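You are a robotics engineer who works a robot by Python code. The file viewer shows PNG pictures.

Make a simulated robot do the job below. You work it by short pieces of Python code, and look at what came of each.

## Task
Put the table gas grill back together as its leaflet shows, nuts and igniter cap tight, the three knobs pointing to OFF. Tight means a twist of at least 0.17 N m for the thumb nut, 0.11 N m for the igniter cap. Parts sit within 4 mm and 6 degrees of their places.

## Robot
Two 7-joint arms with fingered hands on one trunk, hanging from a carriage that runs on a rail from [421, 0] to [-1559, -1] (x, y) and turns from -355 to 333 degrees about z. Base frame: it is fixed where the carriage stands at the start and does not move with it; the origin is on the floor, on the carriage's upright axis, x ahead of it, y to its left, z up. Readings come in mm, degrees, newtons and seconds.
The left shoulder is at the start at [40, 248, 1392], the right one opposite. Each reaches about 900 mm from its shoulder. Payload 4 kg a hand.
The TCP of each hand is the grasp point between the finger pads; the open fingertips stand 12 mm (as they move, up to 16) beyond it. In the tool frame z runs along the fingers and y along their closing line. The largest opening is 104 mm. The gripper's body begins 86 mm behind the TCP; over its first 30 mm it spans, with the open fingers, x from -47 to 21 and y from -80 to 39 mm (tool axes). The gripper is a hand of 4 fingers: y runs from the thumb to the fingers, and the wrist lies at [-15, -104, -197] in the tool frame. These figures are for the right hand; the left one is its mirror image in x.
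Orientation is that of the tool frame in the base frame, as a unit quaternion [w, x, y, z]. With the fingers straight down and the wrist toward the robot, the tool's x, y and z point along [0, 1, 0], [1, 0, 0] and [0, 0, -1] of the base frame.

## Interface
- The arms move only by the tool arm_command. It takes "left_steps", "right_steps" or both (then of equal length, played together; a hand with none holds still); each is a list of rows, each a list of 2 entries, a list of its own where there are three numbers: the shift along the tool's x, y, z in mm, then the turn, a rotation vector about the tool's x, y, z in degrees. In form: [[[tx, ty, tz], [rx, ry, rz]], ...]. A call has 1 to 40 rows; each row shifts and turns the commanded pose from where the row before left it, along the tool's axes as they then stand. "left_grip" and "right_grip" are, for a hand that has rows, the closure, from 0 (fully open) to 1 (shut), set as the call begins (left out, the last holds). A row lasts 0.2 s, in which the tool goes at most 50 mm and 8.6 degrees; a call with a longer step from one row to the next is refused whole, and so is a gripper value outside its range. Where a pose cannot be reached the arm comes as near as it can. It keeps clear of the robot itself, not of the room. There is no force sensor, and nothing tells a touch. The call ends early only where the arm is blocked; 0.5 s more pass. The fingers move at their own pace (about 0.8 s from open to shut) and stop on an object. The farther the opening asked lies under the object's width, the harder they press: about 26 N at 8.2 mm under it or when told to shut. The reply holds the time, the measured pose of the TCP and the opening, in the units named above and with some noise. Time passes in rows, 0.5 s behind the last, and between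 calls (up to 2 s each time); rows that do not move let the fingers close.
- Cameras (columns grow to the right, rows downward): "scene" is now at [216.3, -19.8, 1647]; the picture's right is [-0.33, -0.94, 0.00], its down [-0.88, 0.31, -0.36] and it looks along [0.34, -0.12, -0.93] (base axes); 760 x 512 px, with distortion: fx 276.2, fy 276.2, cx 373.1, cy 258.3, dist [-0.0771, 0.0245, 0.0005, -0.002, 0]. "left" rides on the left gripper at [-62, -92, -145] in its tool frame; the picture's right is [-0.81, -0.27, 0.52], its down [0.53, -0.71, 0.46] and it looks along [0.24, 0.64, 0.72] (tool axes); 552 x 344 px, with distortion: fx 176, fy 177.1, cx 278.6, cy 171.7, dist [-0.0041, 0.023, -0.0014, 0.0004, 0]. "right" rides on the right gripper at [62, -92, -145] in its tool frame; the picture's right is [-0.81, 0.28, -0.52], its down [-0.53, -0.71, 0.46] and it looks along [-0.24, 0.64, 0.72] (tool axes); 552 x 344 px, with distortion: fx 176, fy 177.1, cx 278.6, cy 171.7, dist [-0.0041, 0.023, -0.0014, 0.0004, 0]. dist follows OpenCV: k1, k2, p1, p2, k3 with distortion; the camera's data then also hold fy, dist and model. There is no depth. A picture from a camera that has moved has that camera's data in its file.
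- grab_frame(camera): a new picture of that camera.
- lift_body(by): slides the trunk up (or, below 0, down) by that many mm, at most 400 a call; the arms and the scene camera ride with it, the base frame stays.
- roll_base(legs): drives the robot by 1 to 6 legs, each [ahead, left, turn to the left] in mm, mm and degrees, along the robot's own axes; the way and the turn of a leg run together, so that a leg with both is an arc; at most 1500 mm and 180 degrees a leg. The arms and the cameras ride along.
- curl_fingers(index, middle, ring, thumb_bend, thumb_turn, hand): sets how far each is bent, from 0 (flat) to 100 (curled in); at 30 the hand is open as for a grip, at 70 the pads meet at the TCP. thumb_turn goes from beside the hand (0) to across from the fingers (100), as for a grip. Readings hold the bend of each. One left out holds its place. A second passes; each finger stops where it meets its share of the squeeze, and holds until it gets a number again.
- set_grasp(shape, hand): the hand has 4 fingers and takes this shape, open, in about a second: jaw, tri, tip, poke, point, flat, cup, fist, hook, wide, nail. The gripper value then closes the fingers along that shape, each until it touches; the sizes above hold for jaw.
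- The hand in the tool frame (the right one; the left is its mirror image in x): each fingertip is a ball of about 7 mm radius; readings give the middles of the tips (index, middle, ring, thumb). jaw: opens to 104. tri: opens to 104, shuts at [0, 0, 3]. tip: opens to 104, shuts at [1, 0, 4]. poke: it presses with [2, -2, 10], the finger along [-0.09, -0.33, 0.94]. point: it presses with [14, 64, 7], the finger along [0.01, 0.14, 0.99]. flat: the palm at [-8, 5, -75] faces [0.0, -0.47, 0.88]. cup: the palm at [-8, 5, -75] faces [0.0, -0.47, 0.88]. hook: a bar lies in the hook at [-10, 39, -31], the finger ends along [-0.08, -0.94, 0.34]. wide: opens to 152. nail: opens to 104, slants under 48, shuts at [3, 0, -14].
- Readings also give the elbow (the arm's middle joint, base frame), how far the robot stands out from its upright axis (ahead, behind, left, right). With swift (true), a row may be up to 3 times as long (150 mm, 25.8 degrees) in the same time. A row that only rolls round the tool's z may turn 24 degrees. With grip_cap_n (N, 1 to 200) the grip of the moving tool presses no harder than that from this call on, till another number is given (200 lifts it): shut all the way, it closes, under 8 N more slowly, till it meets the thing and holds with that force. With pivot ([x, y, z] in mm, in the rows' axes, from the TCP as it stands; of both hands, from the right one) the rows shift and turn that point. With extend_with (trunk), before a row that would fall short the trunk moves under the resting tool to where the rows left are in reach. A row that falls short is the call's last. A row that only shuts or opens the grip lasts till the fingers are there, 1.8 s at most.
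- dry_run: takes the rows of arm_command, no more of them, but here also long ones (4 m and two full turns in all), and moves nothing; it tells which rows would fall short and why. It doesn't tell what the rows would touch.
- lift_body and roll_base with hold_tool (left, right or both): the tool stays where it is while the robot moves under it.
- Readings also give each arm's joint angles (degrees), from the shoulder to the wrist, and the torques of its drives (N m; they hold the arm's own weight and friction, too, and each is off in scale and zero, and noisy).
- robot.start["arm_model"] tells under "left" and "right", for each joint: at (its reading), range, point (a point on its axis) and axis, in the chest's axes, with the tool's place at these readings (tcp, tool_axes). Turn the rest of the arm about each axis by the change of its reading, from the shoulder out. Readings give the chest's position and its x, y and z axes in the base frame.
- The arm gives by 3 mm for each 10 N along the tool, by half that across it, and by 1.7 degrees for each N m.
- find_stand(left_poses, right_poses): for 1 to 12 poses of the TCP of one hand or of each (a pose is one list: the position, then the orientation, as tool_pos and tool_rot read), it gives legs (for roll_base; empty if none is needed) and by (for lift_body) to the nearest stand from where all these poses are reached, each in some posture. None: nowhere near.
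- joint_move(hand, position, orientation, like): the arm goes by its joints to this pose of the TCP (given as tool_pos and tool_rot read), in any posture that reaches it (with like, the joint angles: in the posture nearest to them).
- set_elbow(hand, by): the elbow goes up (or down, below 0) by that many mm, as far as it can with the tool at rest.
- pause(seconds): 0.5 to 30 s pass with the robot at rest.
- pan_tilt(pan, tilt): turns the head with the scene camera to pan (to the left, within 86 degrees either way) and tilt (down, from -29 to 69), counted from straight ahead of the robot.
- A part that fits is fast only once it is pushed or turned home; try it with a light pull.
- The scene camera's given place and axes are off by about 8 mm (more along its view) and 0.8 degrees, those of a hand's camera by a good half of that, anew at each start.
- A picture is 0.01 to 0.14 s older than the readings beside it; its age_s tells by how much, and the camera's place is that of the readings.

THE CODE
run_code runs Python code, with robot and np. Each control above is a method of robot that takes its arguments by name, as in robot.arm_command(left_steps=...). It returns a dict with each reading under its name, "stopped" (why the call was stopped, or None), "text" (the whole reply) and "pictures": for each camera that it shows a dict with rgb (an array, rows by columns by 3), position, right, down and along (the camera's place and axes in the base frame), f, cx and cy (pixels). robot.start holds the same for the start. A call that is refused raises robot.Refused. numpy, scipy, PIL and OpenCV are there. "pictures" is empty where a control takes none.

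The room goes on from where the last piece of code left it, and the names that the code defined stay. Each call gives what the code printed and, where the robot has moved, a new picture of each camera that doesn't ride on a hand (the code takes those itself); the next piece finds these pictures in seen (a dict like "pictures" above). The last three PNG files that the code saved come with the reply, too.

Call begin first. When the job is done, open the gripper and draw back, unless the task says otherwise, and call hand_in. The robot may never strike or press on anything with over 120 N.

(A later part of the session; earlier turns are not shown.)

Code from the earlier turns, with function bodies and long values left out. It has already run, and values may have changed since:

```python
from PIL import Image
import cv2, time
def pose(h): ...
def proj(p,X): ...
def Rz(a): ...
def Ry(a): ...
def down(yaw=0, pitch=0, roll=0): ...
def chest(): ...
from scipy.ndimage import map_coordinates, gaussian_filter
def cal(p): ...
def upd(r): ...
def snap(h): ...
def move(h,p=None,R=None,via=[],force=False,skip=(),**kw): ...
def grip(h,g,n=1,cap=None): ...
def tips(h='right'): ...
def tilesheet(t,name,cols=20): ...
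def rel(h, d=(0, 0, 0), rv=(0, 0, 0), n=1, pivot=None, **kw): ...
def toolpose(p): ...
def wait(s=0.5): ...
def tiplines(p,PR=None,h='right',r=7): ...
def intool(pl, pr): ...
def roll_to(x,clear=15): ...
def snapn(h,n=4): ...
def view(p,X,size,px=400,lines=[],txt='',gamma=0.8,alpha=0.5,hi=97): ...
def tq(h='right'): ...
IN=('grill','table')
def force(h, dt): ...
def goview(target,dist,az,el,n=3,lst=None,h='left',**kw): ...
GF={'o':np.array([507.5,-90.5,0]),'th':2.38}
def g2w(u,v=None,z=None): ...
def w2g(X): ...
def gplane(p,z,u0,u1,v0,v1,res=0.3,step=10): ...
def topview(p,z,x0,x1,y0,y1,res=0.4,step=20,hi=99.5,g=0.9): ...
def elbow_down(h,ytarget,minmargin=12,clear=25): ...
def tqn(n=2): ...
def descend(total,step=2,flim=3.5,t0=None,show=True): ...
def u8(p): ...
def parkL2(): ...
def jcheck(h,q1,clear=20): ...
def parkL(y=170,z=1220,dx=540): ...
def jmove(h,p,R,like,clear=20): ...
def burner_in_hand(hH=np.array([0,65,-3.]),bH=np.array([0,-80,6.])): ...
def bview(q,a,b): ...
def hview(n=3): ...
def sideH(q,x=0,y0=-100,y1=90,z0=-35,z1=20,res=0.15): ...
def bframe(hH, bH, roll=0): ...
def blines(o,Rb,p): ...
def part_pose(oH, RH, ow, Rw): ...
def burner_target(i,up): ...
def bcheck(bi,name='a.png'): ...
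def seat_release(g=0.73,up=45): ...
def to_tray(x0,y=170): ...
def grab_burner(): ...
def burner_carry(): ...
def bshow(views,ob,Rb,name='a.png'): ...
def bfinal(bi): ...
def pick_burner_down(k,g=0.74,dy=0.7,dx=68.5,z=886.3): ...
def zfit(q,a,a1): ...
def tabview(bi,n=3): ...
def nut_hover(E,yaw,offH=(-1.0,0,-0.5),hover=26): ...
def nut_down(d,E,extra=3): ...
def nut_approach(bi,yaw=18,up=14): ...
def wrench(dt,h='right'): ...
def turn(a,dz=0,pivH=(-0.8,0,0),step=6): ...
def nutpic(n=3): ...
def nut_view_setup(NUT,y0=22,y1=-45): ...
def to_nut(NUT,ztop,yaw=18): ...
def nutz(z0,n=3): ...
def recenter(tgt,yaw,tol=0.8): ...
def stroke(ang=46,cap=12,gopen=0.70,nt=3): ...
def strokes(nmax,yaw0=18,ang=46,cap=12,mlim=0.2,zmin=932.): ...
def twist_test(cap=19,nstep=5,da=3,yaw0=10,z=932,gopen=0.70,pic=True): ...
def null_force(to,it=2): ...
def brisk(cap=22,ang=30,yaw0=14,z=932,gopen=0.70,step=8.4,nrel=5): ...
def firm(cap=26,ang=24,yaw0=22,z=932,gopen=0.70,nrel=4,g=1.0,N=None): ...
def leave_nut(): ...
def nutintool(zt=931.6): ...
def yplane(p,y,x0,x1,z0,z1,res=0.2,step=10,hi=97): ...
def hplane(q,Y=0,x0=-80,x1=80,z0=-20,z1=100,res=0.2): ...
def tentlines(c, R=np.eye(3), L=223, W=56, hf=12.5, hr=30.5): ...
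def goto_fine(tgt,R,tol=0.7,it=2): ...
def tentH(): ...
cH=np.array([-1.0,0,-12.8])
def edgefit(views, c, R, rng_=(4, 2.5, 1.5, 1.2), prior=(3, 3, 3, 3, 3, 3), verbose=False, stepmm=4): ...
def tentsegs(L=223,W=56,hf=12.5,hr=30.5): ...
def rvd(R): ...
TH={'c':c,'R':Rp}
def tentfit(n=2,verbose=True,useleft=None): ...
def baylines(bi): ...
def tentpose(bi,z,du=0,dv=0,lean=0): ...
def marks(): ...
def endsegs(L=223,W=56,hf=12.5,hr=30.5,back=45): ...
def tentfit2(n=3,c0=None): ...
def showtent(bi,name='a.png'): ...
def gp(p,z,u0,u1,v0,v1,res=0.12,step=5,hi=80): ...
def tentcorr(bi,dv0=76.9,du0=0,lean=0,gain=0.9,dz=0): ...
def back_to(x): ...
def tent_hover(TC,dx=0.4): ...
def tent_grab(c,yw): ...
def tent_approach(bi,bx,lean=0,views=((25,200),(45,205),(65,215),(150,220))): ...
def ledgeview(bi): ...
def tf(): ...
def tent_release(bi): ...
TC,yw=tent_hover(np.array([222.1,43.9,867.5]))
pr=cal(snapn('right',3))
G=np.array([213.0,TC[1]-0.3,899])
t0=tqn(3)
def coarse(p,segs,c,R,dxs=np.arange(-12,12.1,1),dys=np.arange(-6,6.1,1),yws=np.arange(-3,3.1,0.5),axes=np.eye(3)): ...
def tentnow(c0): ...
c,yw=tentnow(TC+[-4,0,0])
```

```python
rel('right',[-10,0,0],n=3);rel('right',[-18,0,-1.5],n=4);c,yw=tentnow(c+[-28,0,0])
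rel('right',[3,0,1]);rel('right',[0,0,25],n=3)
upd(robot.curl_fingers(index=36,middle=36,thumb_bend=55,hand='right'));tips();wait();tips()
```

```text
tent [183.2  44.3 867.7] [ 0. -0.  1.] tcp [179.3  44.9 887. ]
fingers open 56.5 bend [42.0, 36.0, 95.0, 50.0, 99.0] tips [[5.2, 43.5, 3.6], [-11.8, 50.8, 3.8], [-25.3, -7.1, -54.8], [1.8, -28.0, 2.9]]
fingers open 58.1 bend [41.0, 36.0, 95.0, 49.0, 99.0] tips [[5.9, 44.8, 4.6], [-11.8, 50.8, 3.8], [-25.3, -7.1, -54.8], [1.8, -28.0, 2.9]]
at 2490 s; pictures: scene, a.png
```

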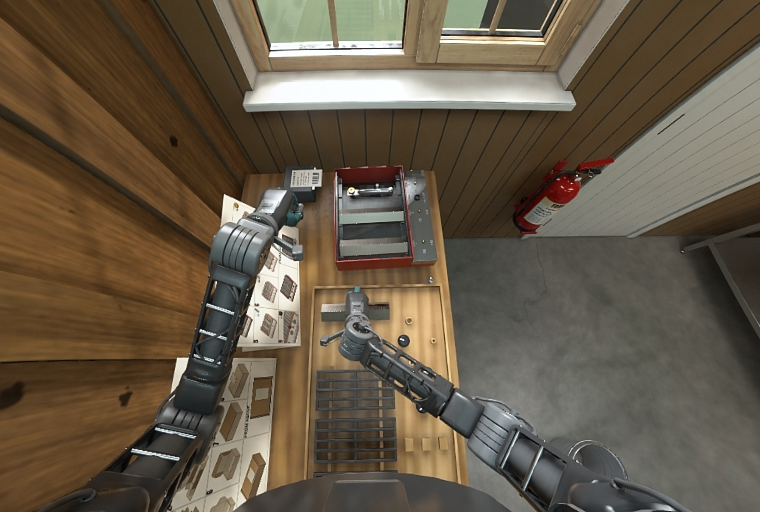

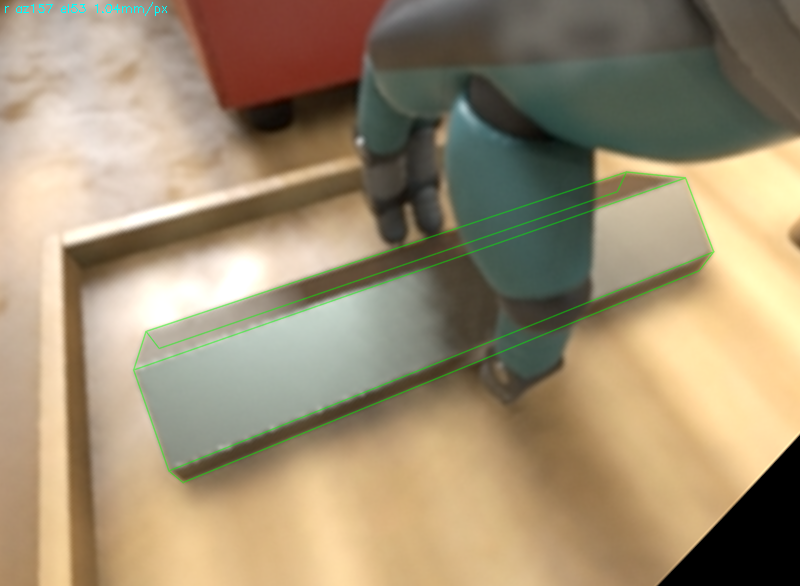

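```python
r=upd(robot.curl_fingers(index=36,hand='right'));tips();print(r['text'][:600]);wait();tips()
```

```text
fingers open 58.8 bend [40.0, 36.0, 95.0, 49.0, 99.0] tips [[6.0, 44.9, 3.7], [-11.8, 50.8, 3.8], [-25.3, -7.1, -54.8], [1.8, -28.0, 2.9]]
time: 2491.2
left_tool_pos: [353.8, 171.3, 1219.6]
left_tool_rot: [0.094, 0.731, 0.671, 0.088]
left_opening: 0.0
left_shape: fist
left_bend: [100.0, 100.0, 100.0, 86.0, 85.0]
left_fingertips: [[-4.5, -5.4, -57.6], [9.9, -7.3, -57.2], [25.1, -9.2, -62.0], [-18.6, 18.2, -18.5]]
left_joint angles: [5.3, 16.4, -16.4, 121.4, 2.2, -71.6, 19.4]
left_joint torques: [9.81, 1.23, 2.44, 7.18, -0.21, 0.75, -0.02]
left_elbow: [-85.6, 331.5, 1229.5]
right_tool_pos: [182.7, 46.2, 913.8]
right_tool_rot: [0.0, 0.709, 0.706, 0.003]
right_opening: 58.8
right_shape: fingers
right_bend: [40.0, 36.0, 95.0, 49.0, 99
fingers open 58.8 bend [40.0, 36.0, 95.0, 49.0, 99.0] tips [[6.0, 44.9, 3.7], [-11.8, 50.8, 3.8], [-25.3, -7.1, -54.8], [1.8, -28.0, 2.9]]
at 2492 s; pictures: scene
```

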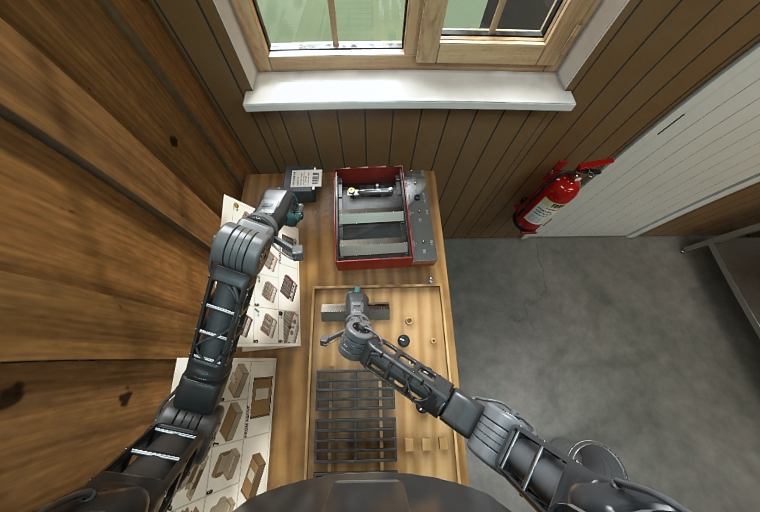

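```python
upd(robot.curl_fingers(index=31,hand='right'));tips();wait();tips()
pr=cal(snapn('right',2));P,R=toolpose(pr);Image.fromarray(view(pr,P+[20,0,10],150,600,tiplines(pr,(P,R)))).save('a.png')
```

```text
fingers open 56.7 bend [41.0, 36.0, 95.0, 49.0, 99.0] tips [[6.2, 44.2, 6.0], [-11.8, 50.8, 3.8], [-25.3, -7.1, -54.8], [1.8, -28.0, 2.9]]
fingers open 56.7 bend [41.0, 36.0, 95.0, 49.0, 99.0] tips [[6.2, 44.2, 6.0], [-11.8, 50.8, 3.8], [-25.3, -7.1, -54.8], [1.8, -28.0, 2.9]]
at 2493 s; pictures: scene, a.png
```

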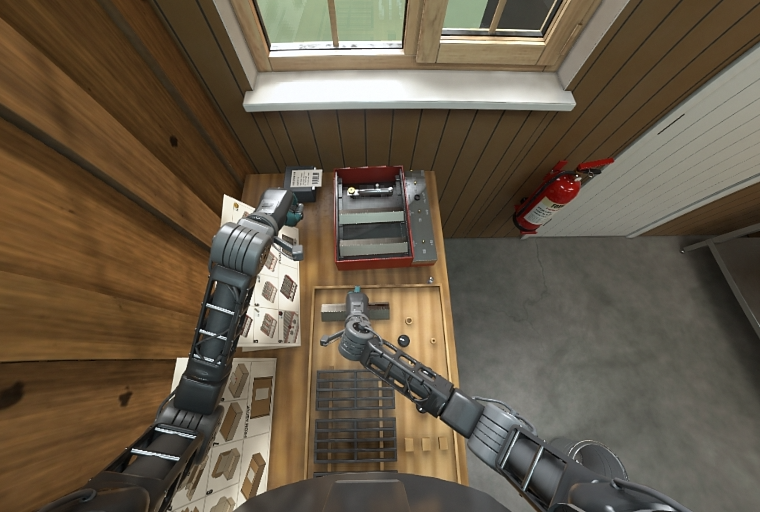

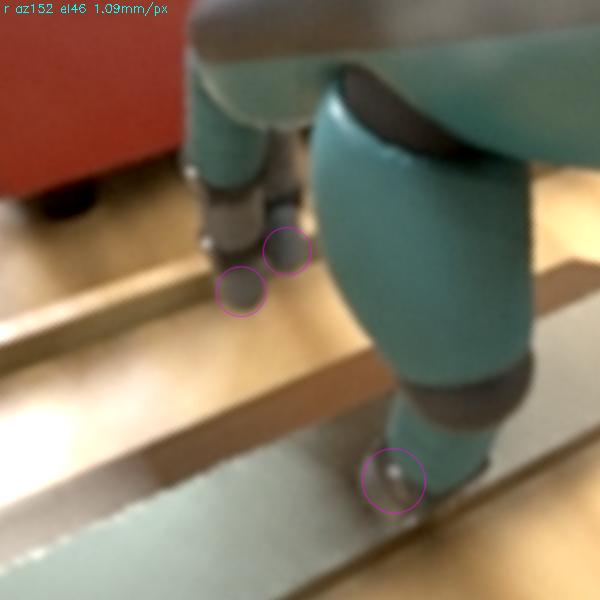

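```python
rel('right',[-12,0,8],n=2);grip('right',0.17,cap=11,n=3);tips();wait();tips()
upd(robot.curl_fingers(thumb_bend=54,hand='right'));tips();wait();tips()
```

```text
tri open 87.3 bend [37.0, 37.0, 95.0, 36.0, 98.0] tips [[8.9, 49.9, 4.2], [-8.4, 50.1, 4.3], [-25.3, -7.1, -54.8], [-0.6, -50.9, 2.9]]
tri open 87.3 bend [37.0, 37.0, 95.0, 36.0, 98.0] tips [[8.9, 49.9, 4.2], [-8.4, 50.1, 4.3], [-25.3, -7.1, -54.8], [-0.6, -50.9, 2.9]]
fingers open 65.0 bend [37.0, 37.0, 95.0, 50.0, 98.0] tips [[8.9, 49.9, 4.2], [-8.4, 50.1, 4.3], [-25.3, -7.1, -54.8], [3.0, -29.6, 2.4]]
fingers open 64.9 bend [37.0, 37.0, 95.0, 50.0, 98.0] tips [[8.9, 49.9, 4.2], [-8.4, 50.1, 4.3], [-25.3, -7.1, -54.8], [3.3, -29.8, 2.5]]
at 2497 s; pictures: scene
```

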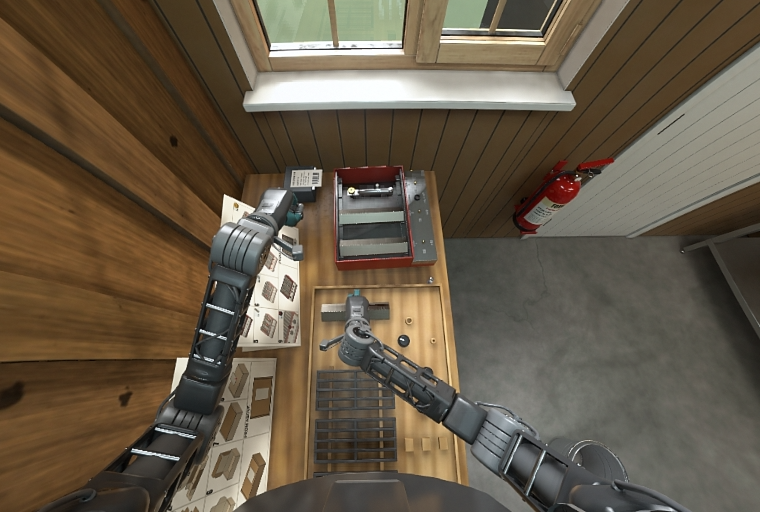

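```python
upd(robot.curl_fingers(thumb_bend=64,thumb_turn=100,hand='right'));wait();tips()
upd(robot.curl_fingers(thumb_bend=55,hand='right'));wait();tips()
```

```text
fingers open 50.4 bend [37.0, 37.0, 95.0, 64.0, 100.0] tips [[8.9, 49.9, 4.2], [-8.4, 50.1, 4.3], [-25.3, -7.1, -54.8], [-0.4, -15.5, 1.8]]
fingers open 62.9 bend [37.0, 37.0, 95.0, 49.0, 100.0] tips [[8.9, 49.9, 4.2], [-8.4, 50.1, 4.3], [-25.3, -7.1, -54.8], [0.0, -27.9, 2.7]]
at 2500 s; pictures: scene
```

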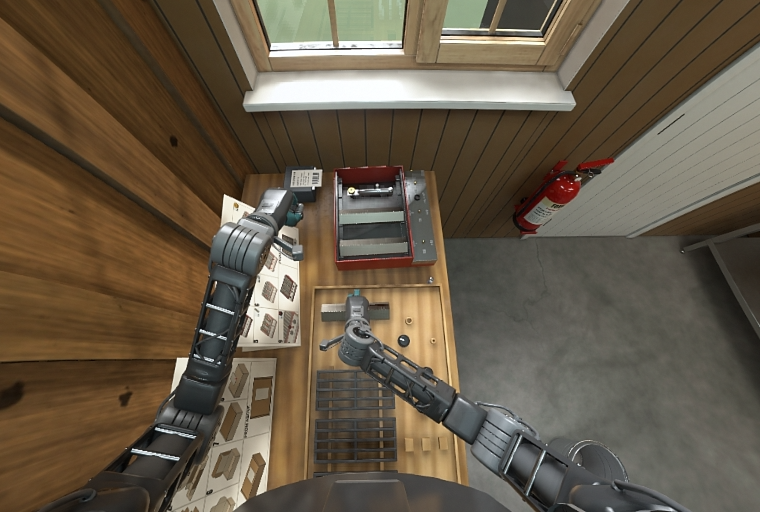

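```python
c,yw=tentnow(c);R=down(yw,1.7);G=np.array([c[0]-13.5,c[1]-0.4,895]);move('right',G,R,skip=('table',),step=12,quiet=True);goto_fine(G,R)
rel('right',[0,0,-8],n=2);rel('right',[0,0,-1]);t0=tqn(2);dn,F=descend(8.4,1.2,2.8,t0)
upd(robot.curl_fingers(thumb_bend=72,hand='right'));tips();wait();tips()
TH['c0']=np.array([17.,-0.4,-11.5]);TH['R0']=Ry(1.7)
rel('right',[0,0,6],n=2);tentfit();wait(3);tentfit();tips()
q=intool(TH['pr'],TH['pr']);Image.fromarray(view(q,cH+[15,25,15],(290,220),800,tentlines(TH['c'],TH['R']))).save('a.png')
```

```text
tent [183.8  43.6 867.9] [-0.   0.   0.9] tcp [170.8  44.5 922.4]
1:z885.1 F[-0.6 -0.5  0.3] | 2:z883.9 F[-0.9 -0.8  1.1] | 4:z882.3 F[-0.8 -0.5  1. ] | 5:z881.4 F[-0.9 -0.5  1.2] | 6:z881.0 F[-0.7  0.2  2.5] | 7:z880.6 F[-1.8  0.4  4.9]
fingers open 55.5 bend [37.0, 37.0, 95.0, 49.0, 100.0] tips [[8.9, 49.9, 4.2], [-8.4, 51.4, 4.0], [-25.3, -7.1, -54.8], [-0.8, -18.8, 2.6]]
fingers open 55.2 bend [37.0, 37.0, 95.0, 49.0, 100.0] tips [[8.9, 49.9, 4.2], [-8.4, 51.4, 4.0], [-25.3, -7.1, -54.8], [-1.6, -18.9, 3.2]]
tent in H [ 17.2   0.1 -14.6] [1.3 1.8 1.7] | grill frame [-314.5  146.8  869.2] [1.  0.4 0.4]
tent in H [ 17.2   0.4 -14.7] [1.4 1.6 0.9] | grill frame [-315.2  147.6  869.3] [ 1.   0.2 -0.2]
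fingers open 53.3 bend [36.0, 35.0, 95.0, 65.0, 100.0] tips [[9.1, 51.1, 3.1], [-8.8, 51.8, 4.1], [-25.3, -7.1, -54.8], [-0.8, -15.4, 3.5]]
at 2513 s; pictures: scene, a.png
```

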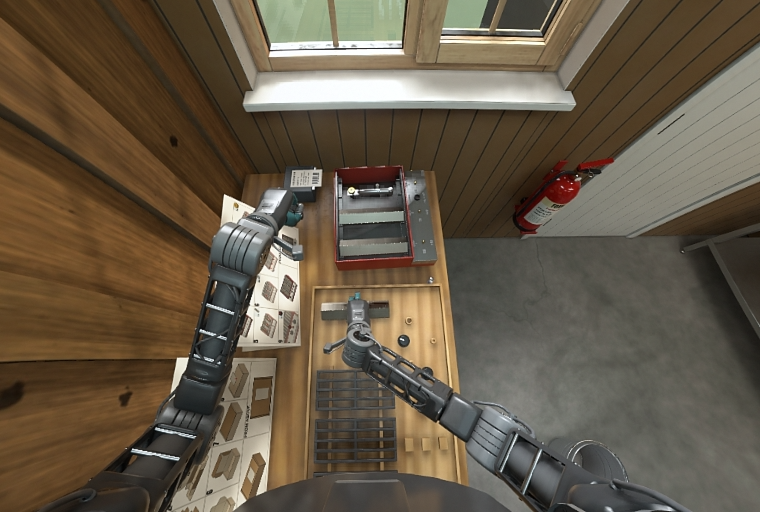

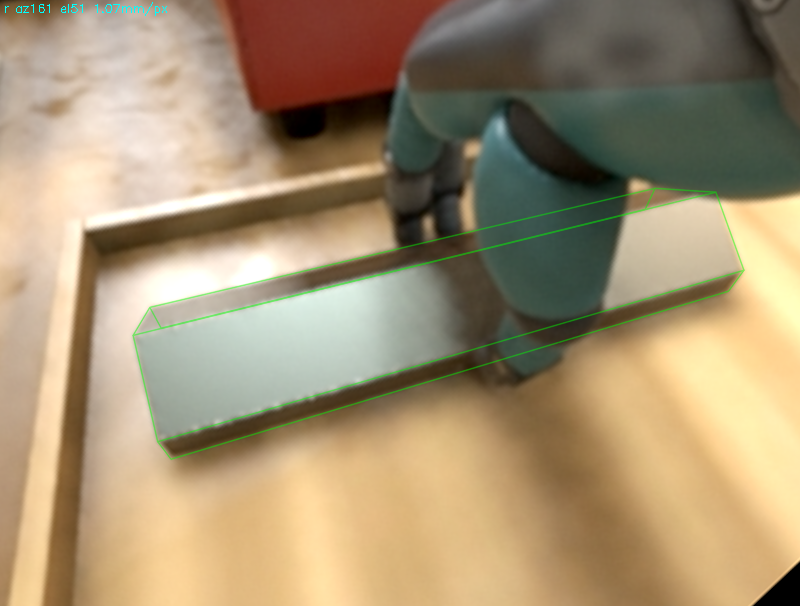

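```python
rel('right',[0,0,-2]);upd(robot.curl_fingers(thumb_bend=56,hand='right'));tips()
rel('right',[0.8,0,-0.3]);t0=tqn(3);dn,F=descend(4,0.8,2.3,t0);rel('right',[0,0,1.0]);wait();print(pose('right')[0],toolpose(cal(snap('right')))[0])
upd(robot.curl_fingers(thumb_bend=74,hand='right'));tips();wait(1.0);tips();tentfit()
```

```text
fingers open 64.7 bend [36.0, 35.0, 95.0, 53.0, 100.0] tips [[9.1, 51.1, 3.1], [-8.8, 51.8, 4.1], [-25.3, -7.1, -54.8], [-0.8, -27.2, 1.7]]
1:z879.9 F[-0.4 -0.4  0.3] | 2:z879.7 F[0.4 0.5 0.3] | 2:z881.3 F[-0.6  0.9  1.4] | 3:z881.2 F[-1.6  0.4  4.1]
[170.   43.7 881.2] [169.4  43.9 880.4]
fingers open 54.9 bend [36.0, 35.0, 95.0, 61.0, 100.0] tips [[9.0, 52.0, 3.0], [-8.8, 51.8, 4.1], [-25.3, -7.1, -54.8], [-1.5, -18.5, 2.0]]
fingers open 55.1 bend [36.0, 35.0, 95.0, 62.0, 100.0] tips [[9.0, 52.0, 3.0], [-9.2, 53.0, 2.4], [-25.3, -7.1, -54.8], [-3.4, -17.2, 1.6]]
tent in H [ 17.    1.3 -11.6] [1.3 1.9 1.1] | grill frame [-313.4  147.3  869.6] [ 0.9  0.4 -0.1]
at 2522 s; pictures: scene
```

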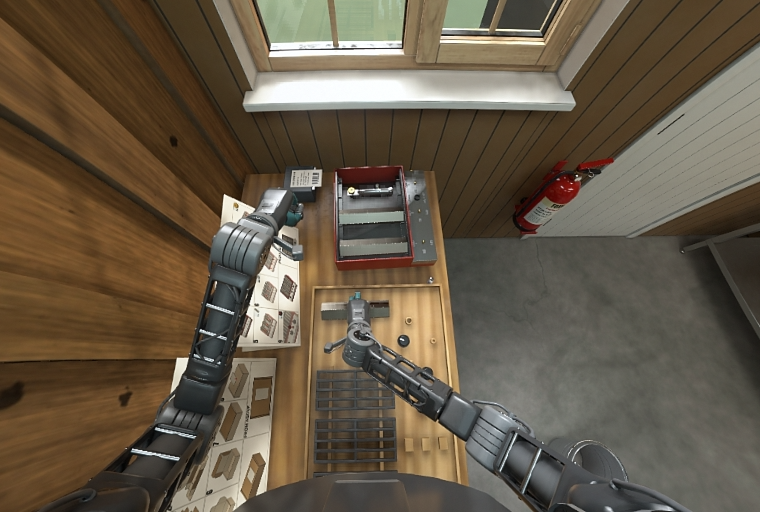

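```python
upd(robot.curl_fingers(index=46,middle=46,thumb_bend=74,hand='right'));tips();wait(1.0);tips();tentfit()
```

```text
fingers open 51.8 bend [37.0, 37.0, 95.0, 65.0, 100.0] tips [[6.3, 51.3, 3.5], [-12.9, 51.2, 2.8], [-25.3, -7.1, -54.8], [-2.3, -16.3, 3.2]]
fingers open 52.1 bend [37.0, 37.0, 95.0, 65.0, 100.0] tips [[6.8, 51.6, 2.6], [-12.9, 51.2, 2.8], [-25.3, -7.1, -54.8], [-0.7, -16.4, 3.1]]
tent in H [ 16.9  -0.9 -12.2] [1.1 1.5 0.1] | grill frame [-313.4  146.1  869.9] [ 0.9  0.2 -0.9]
at 2525 s; pictures: scene
```

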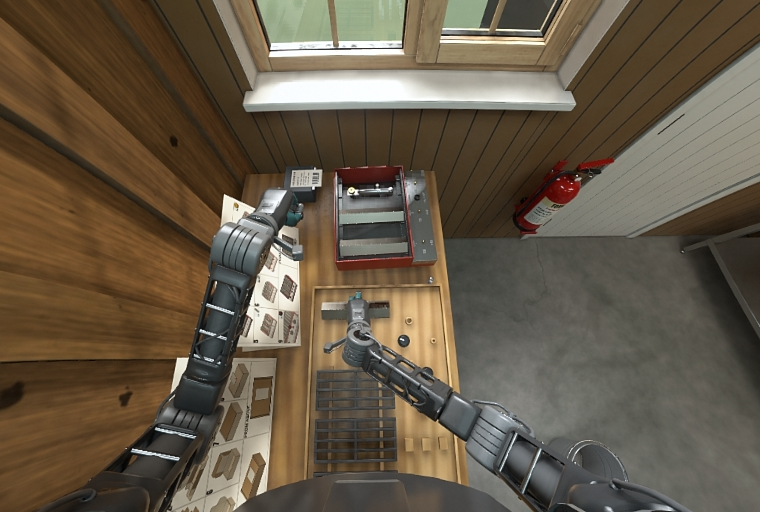

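```python
rel('right',[0,0,9],n=2);tentfit();wait(3);tentfit();wait(5);tentfit();tips()
q=intool(TH['pr'],TH['pr']);Image.fromarray(view(q,cH+[15,25,15],(290,220),800,tentlines(TH['c'],TH['R']))).save('a.png')
```

```text
tent in H [ 16.2  -1.  -12.2] [ 0.9  1.5 -1.3] | grill frame [-313.3  146.9  876.1] [ 0.6  0.1 -2.4]
tent in H [ 16.2  -1.1 -12.2] [ 1.   1.5 -1.2] | grill frame [-313.2  146.9  876.1] [ 0.7  0.1 -2.4]
tent in H [ 16.2  -1.  -12.2] [ 0.9  1.5 -1.3] | grill frame [-313.2  146.9  876. ] [ 0.6  0.1 -2.4]
fingers open 52.4 bend [37.0, 37.0, 95.0, 65.0, 100.0] tips [[6.8, 51.6, 2.6], [-13.2, 50.3, 2.6], [-25.3, -7.1, -54.8], [-0.2, -16.0, 2.1]]
at 2535 s; pictures: scene, a.png
```

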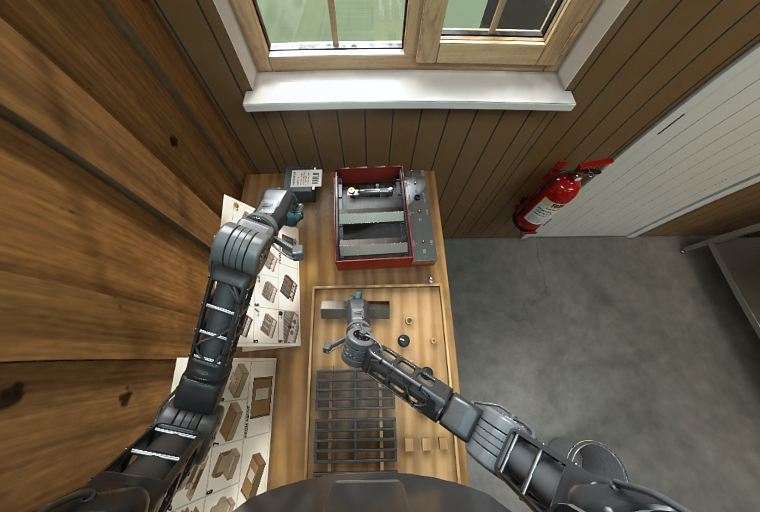

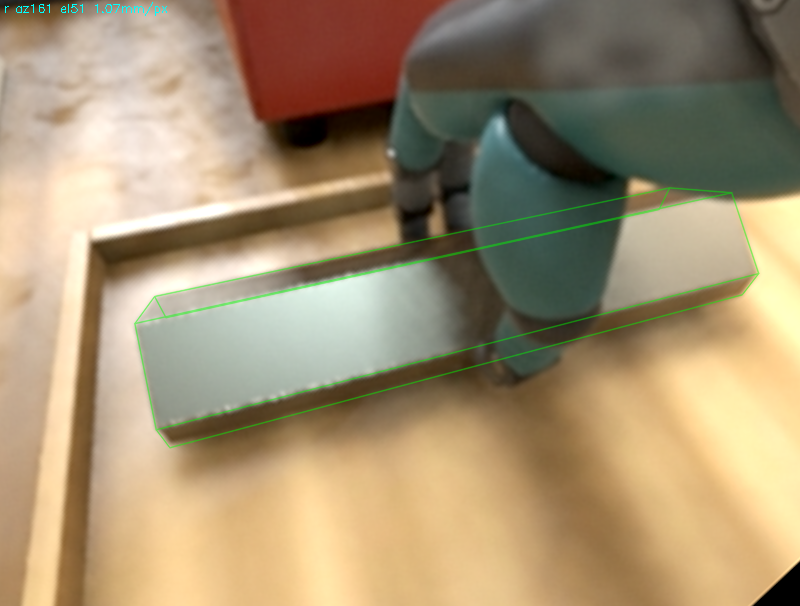

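```python
rel('right',[0,0,40],n=4);tentfit();tips();assert abs(TH['c'][2]+12.2)<1.2
tent_approach(1,185,lean=1.0,views=((150,215),(130,215),(60,210),(100,220)));tips()
```

```text
tent in H [ 17.1   0.8 -11.8] [-0.4 -0.1 -2.2] | grill frame [-313.8  147.3  917.4] [-0.7 -1.5 -3.3]
fingers open 52.4 bend [37.0, 37.0, 95.0, 65.0, 100.0] tips [[6.8, 51.6, 2.6], [-13.2, 50.3, 2.6], [-25.3, -7.1, -54.8], [-0.2, -16.0, 2.1]]
chest [107.4, -0.2, 1539.7]
chest [182.9, 1.5, 1540.3]
tent in H [ 16.8  -0.9 -11.9] [-0.1 -0.3 -2. ] | grill frame [  61.7   76.1 1038.3] [-0.3 -0.5 -2.1]
cam [  64.9  233.7 1188.7]
n [166, 60] med res 0.20
tent in H [ 15.6   1.8 -10.6] [-0.7  0.2 -2.2] | grill frame [115.6  79.4 974.4] [-0.5 -0.2 -0.4]
fingers open 52.4 bend [37.0, 37.0, 95.0, 65.0, 100.0] tips [[6.8, 51.6, 2.6], [-13.2, 50.3, 2.6], [-25.3, -7.1, -54.8], [-0.2, -16.0, 2.1]]
at 2552 s; pictures: scene, b.png, a.png
```

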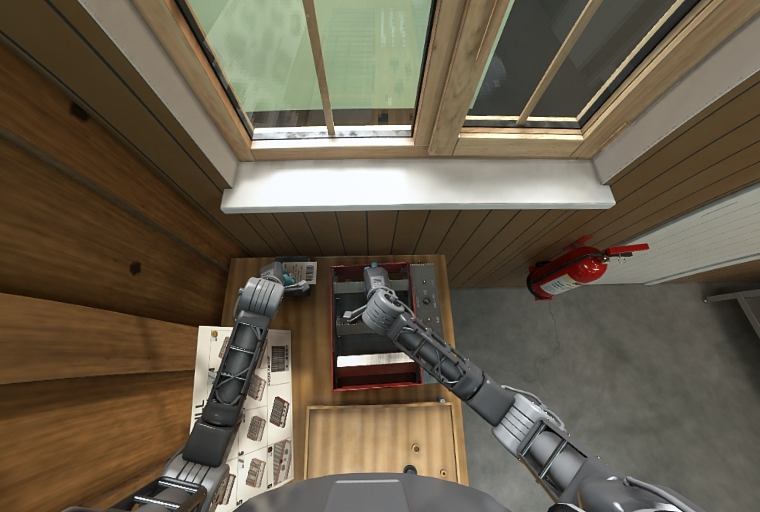

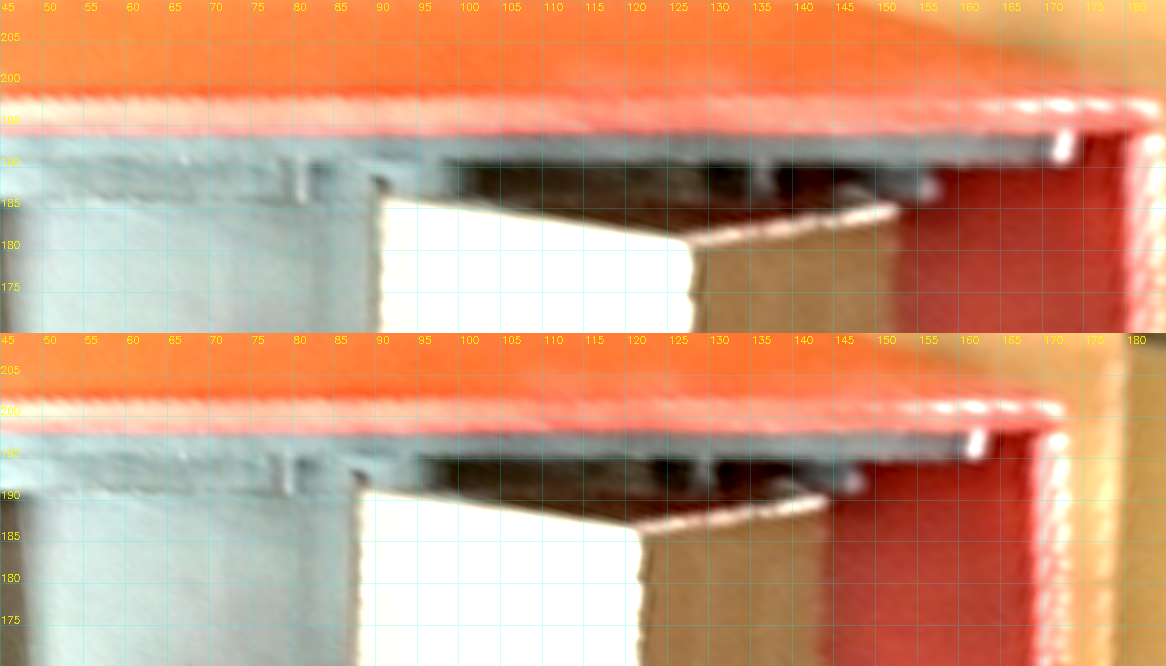

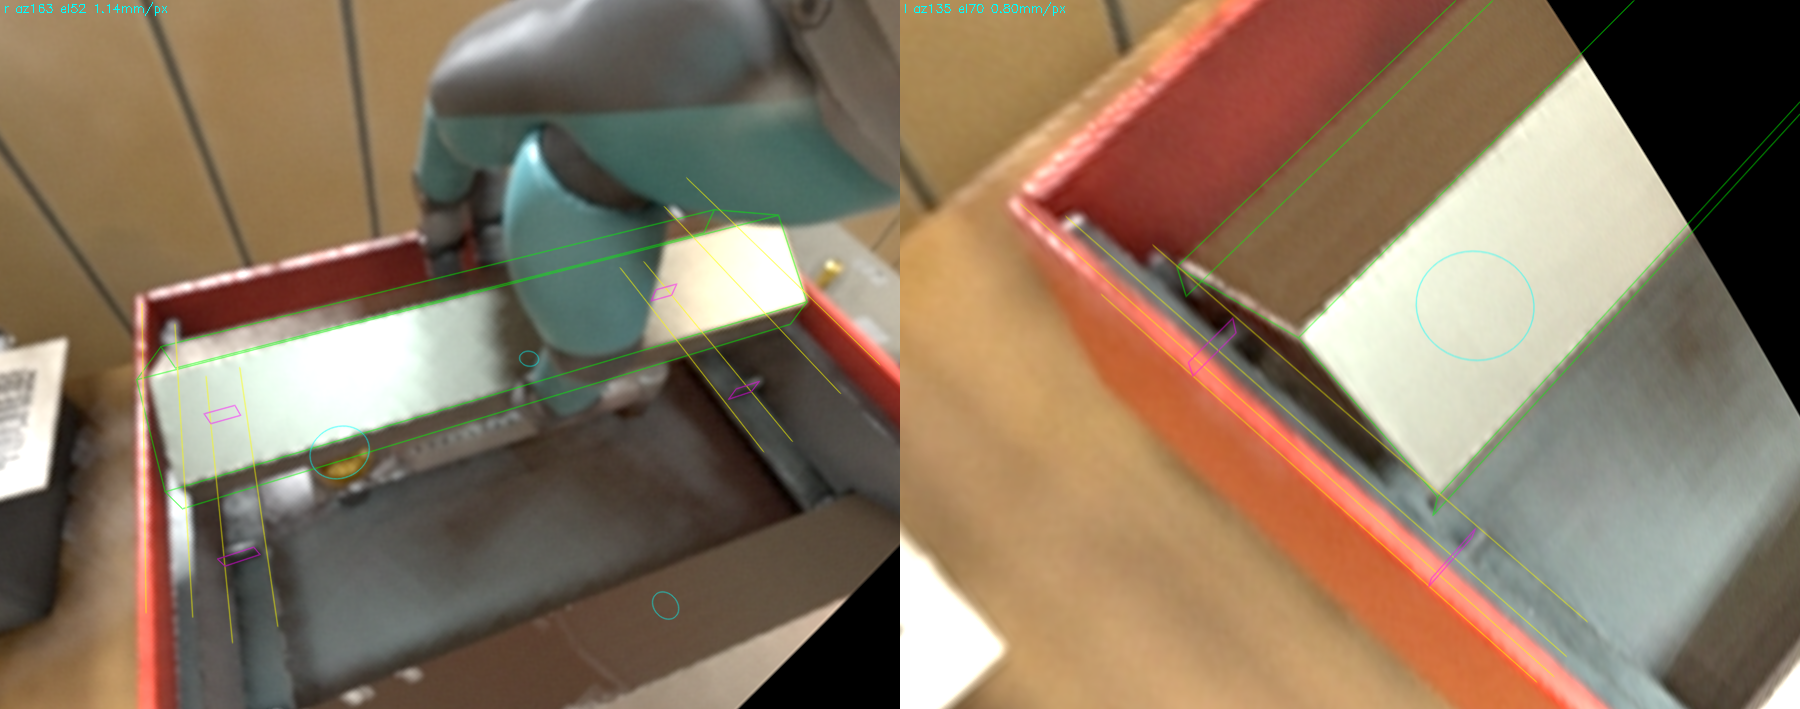

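```python
kw=dict(dv0=76.3,du0=-1.4,lean=1.0)
tentcorr(1,**kw);tf()
tentcorr(1,dz=-2,**kw);t0=tqn(2);dn,F=descend(13,3,3.5,t0);tf()
assert abs(rvd(TH['R'])[0])<2.5 and dn>11
tentcorr(1,dz=-3,**kw);dn,F=descend(11,3,3.5,t0);tf();ledgeview(1);tips()
```

```text
corr [-0.4 -2.8  0. ] [ 0.5 -0.7  0.4]
n [168, 60] med res 0.19
tent in H [ 15.7   2.  -10.6] [-0.7  0.2 -2.3] | grill frame [114.3  76.4 976. ] [-0.1 -1.1 -0.1]
corr [ 0.6 -0.1  0. ] [0.1 0.1 0.1]
3:z980.8 F[-0.2  0.1 -0.2] | 6:z979.2 F[ 1.8  1.4 -0.8] | 9:z975.8 F[0.5 0.2 1.2] | 12:z973.2 F[-0.1  0.2  1.9] | 13:z972.4 F[0.4 0.4 1. ]
n [48, 29] med res 0.27
tent in H [ 13.3   2.6 -11.8] [-1.3  0.5 -3.3] | grill frame [113.5  77.4 960.8] [-0.7 -0.4 -1. ]
corr [ 1.4 -0.9  0. ] [ 0.6 -0.5  0.9]
3:z963.8 F[-0.1  0.4  1.3] | 6:z963.5 F[0.8 0.5 0.8] | 9:z957.6 F[0.7 0.7 0.4] | 11:z957.7 F[0.9 1.  0.9]
n [89, 52] med res 0.34
tent in H [ 15.2   6.1 -13.6] [-2.  -5.  -5.5] | grill frame [114.   79.1 944.1] [-0.7 -6.2 -2.4]
fingers open 32.9 bend [40.0, 42.0, 95.0, 73.0, 100.0] tips [[7.5, 46.8, 3.4], [-14.2, 43.2, 3.4], [-25.3, -7.1, -54.8], [2.0, -0.3, -0.5]]
at 2561 s; pictures: scene, b.png, a.png
```

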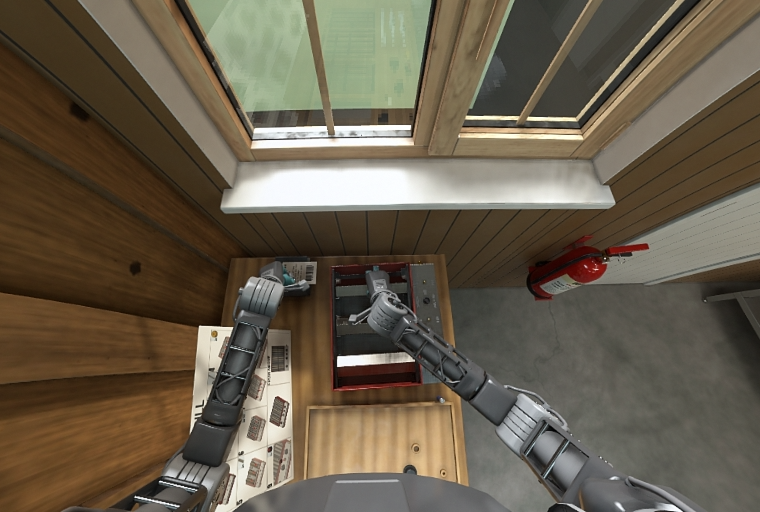

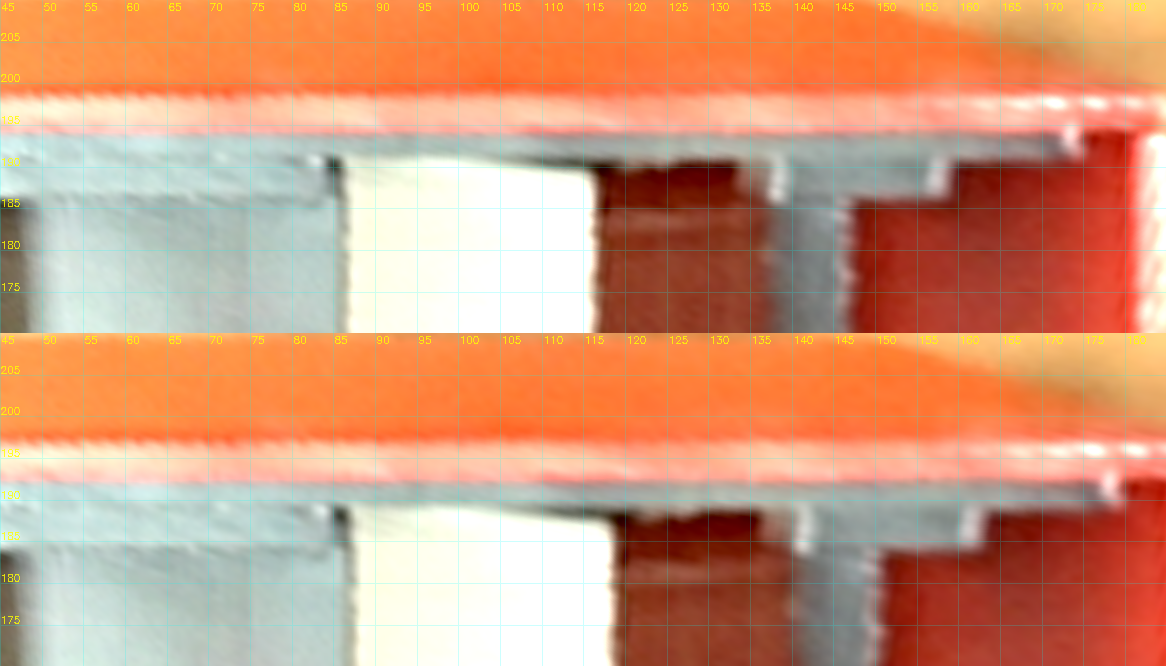

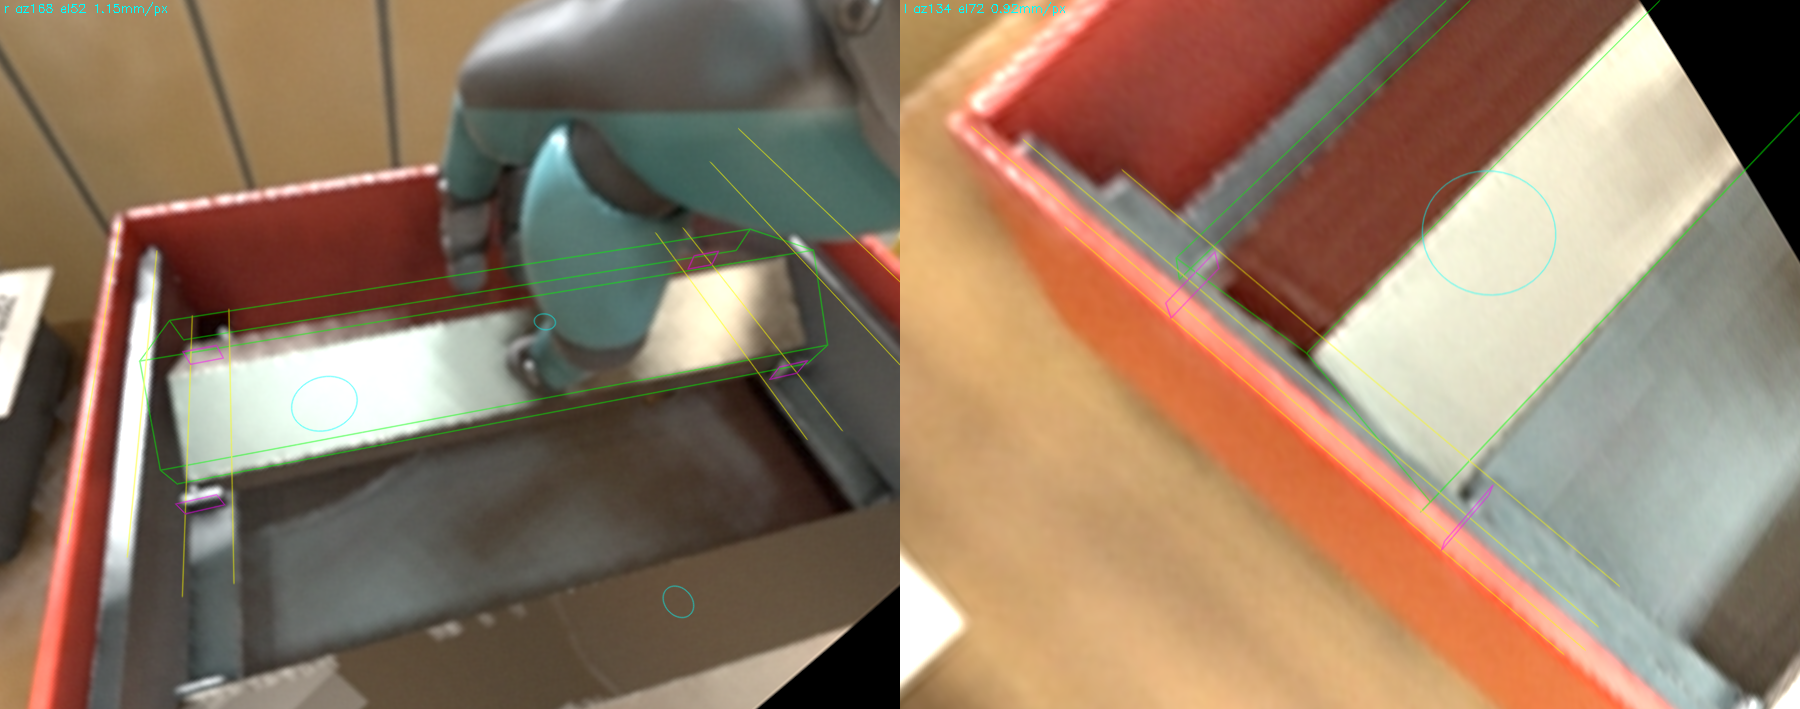

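```python
rel('right',[-2,0,30],n=3);P,R=pose('right');move('right',P+[0,0,35],R,skip=IN,quiet=True);grip('right',0.6,n=3);wait()
pr=cal(snapn('right',4));pl=cal(snapn('left',4));TH['pr'],TH['pl']=pr,pl
c,Rw=edgefit([(pr,tentsegs()),(pl,endsegs())],g2w(116,77,931),Rz(GF['th']),rng_=(4,3,2,1.3),verbose=True);print(w2g(c),rvd(Rz(-GF['th'])@Rw));TH['cw'],TH['Rw']=c,Rw;showtent(1)
```

```text
n [156, 57] med res 0.22
[116.9  76.6 930.7] [0.3 1.3 0.3]
at 2564 s; pictures: scene, a.png
```

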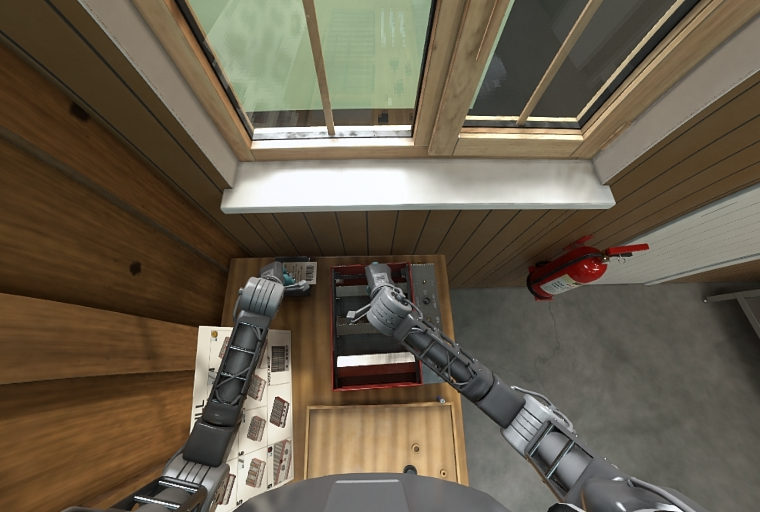

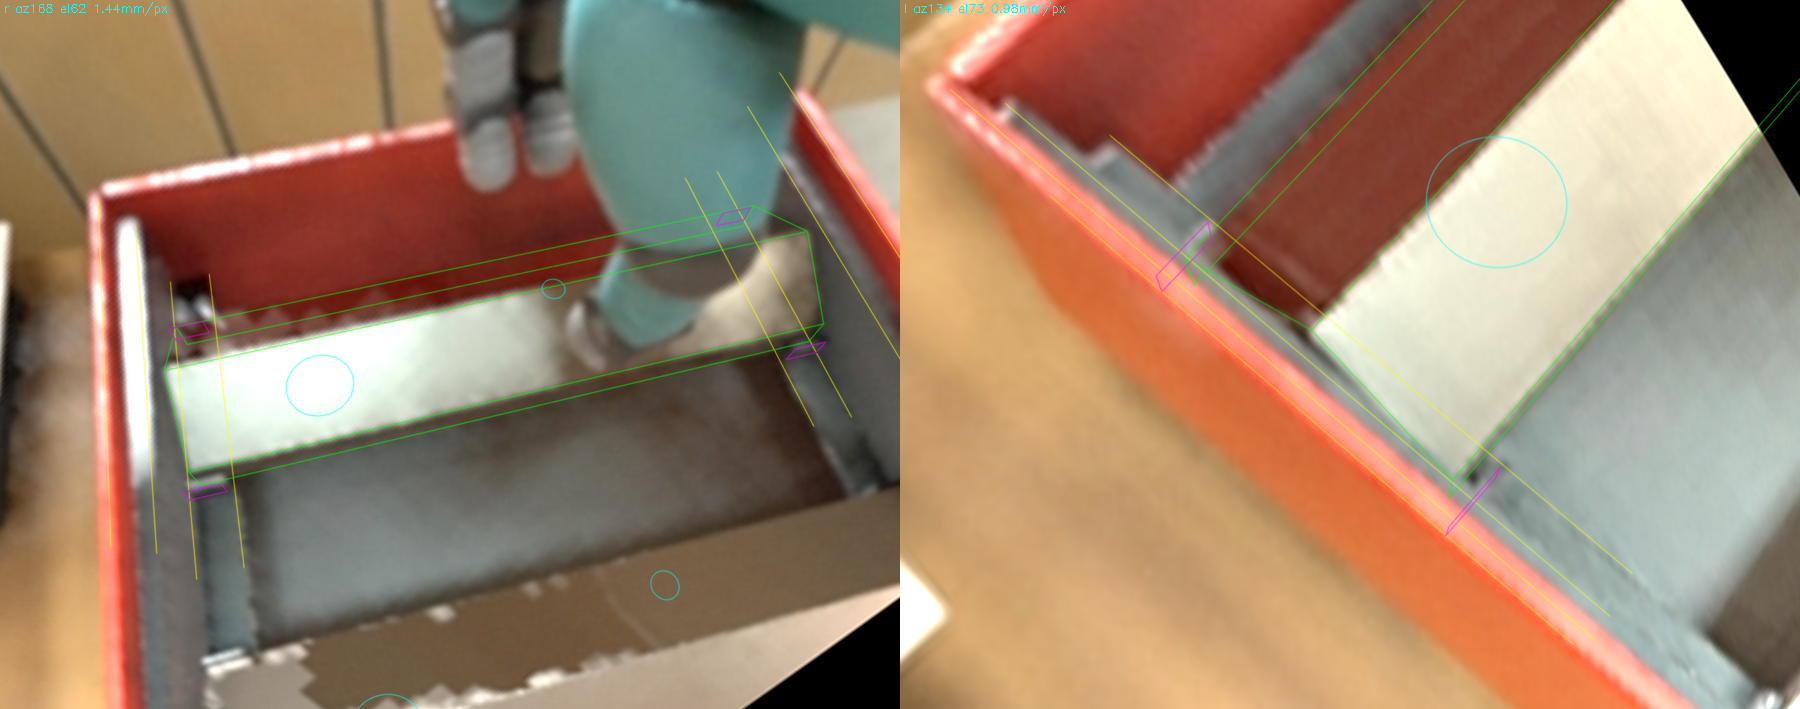

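```python
P,R=pose('right');c=chest()[0];move('right',[c[0]+440,-240,1080],down(0),via=[(np.array([c[0]+420,-20,1065]),down(0))],skip=('grill',),quiet=True);elbow_down('right',440)
P,Ra=pose('left');move('left',P+[-40,-20,max(0,1095-P[2])],Ra,quiet=True);roll_to(90);parkL()
p=goview(g2w(30,78,945),290,180,72,daz=25,pix=((350,420),(140,200)),n=4);TENTPIC=p
Image.fromarray(gplane(cal(p),943,-190,190,-60,215,0.35,20)).save('b.png')
parkL();roll_to(-520);GG=[]
for tgt,dist,az,el in(([-55,45,885],250,180,80),([-190,45,885],250,0,80),([-60,-50,880],190,230,40),([-60,130,880],190,150,40)):
    p=goview(tgt,dist,az,el,lst=GG,daz=30,pix=((370,430),(130,210)),n=4,tries=2500)
    if p is not None: print(p['position'])
tilesheet([cv2.resize(u8(p)['rgb'],None,fx=1.4,fy=1.4,interpolation=cv2.INTER_CUBIC) for p in GG],'a.png',2)
```

```text
right elbow [213.2, -433.8, 1273.1] planned [ 213.3 -435.6 1272.4]
chest [91.6, 0.5, 1540.1]
left t 2571.7 pos [ 630.8  169.2 1220. ] yaw -5.2 z [0.259, -0.019, -0.966] open 0.0 q [6.0, 17.0, -17.2, 121.3, 2.3, -71.6, 20.2] elb [194.8, 334.7, 1232.3]
left t 2575.8 pos [ 630.1  170.1 1220.4] yaw -4.8 z [0.256, -0.026, -0.966] open 0.0 q [5.6, 16.9, -16.7, 121.5, 2.6, -71.4, 20.2] elb [192.5, 335.4, 1227.1]
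chest [-524.5, -0.3, 1538.6]
[ -96.2   58.8 1129.7]
[-173.5   49.9 1132.9]
[-180.7  -95.1 1020.6]
[-190.1  131.1 1019.9]
at 2590 s; pictures: scene, b.png, a.png
```

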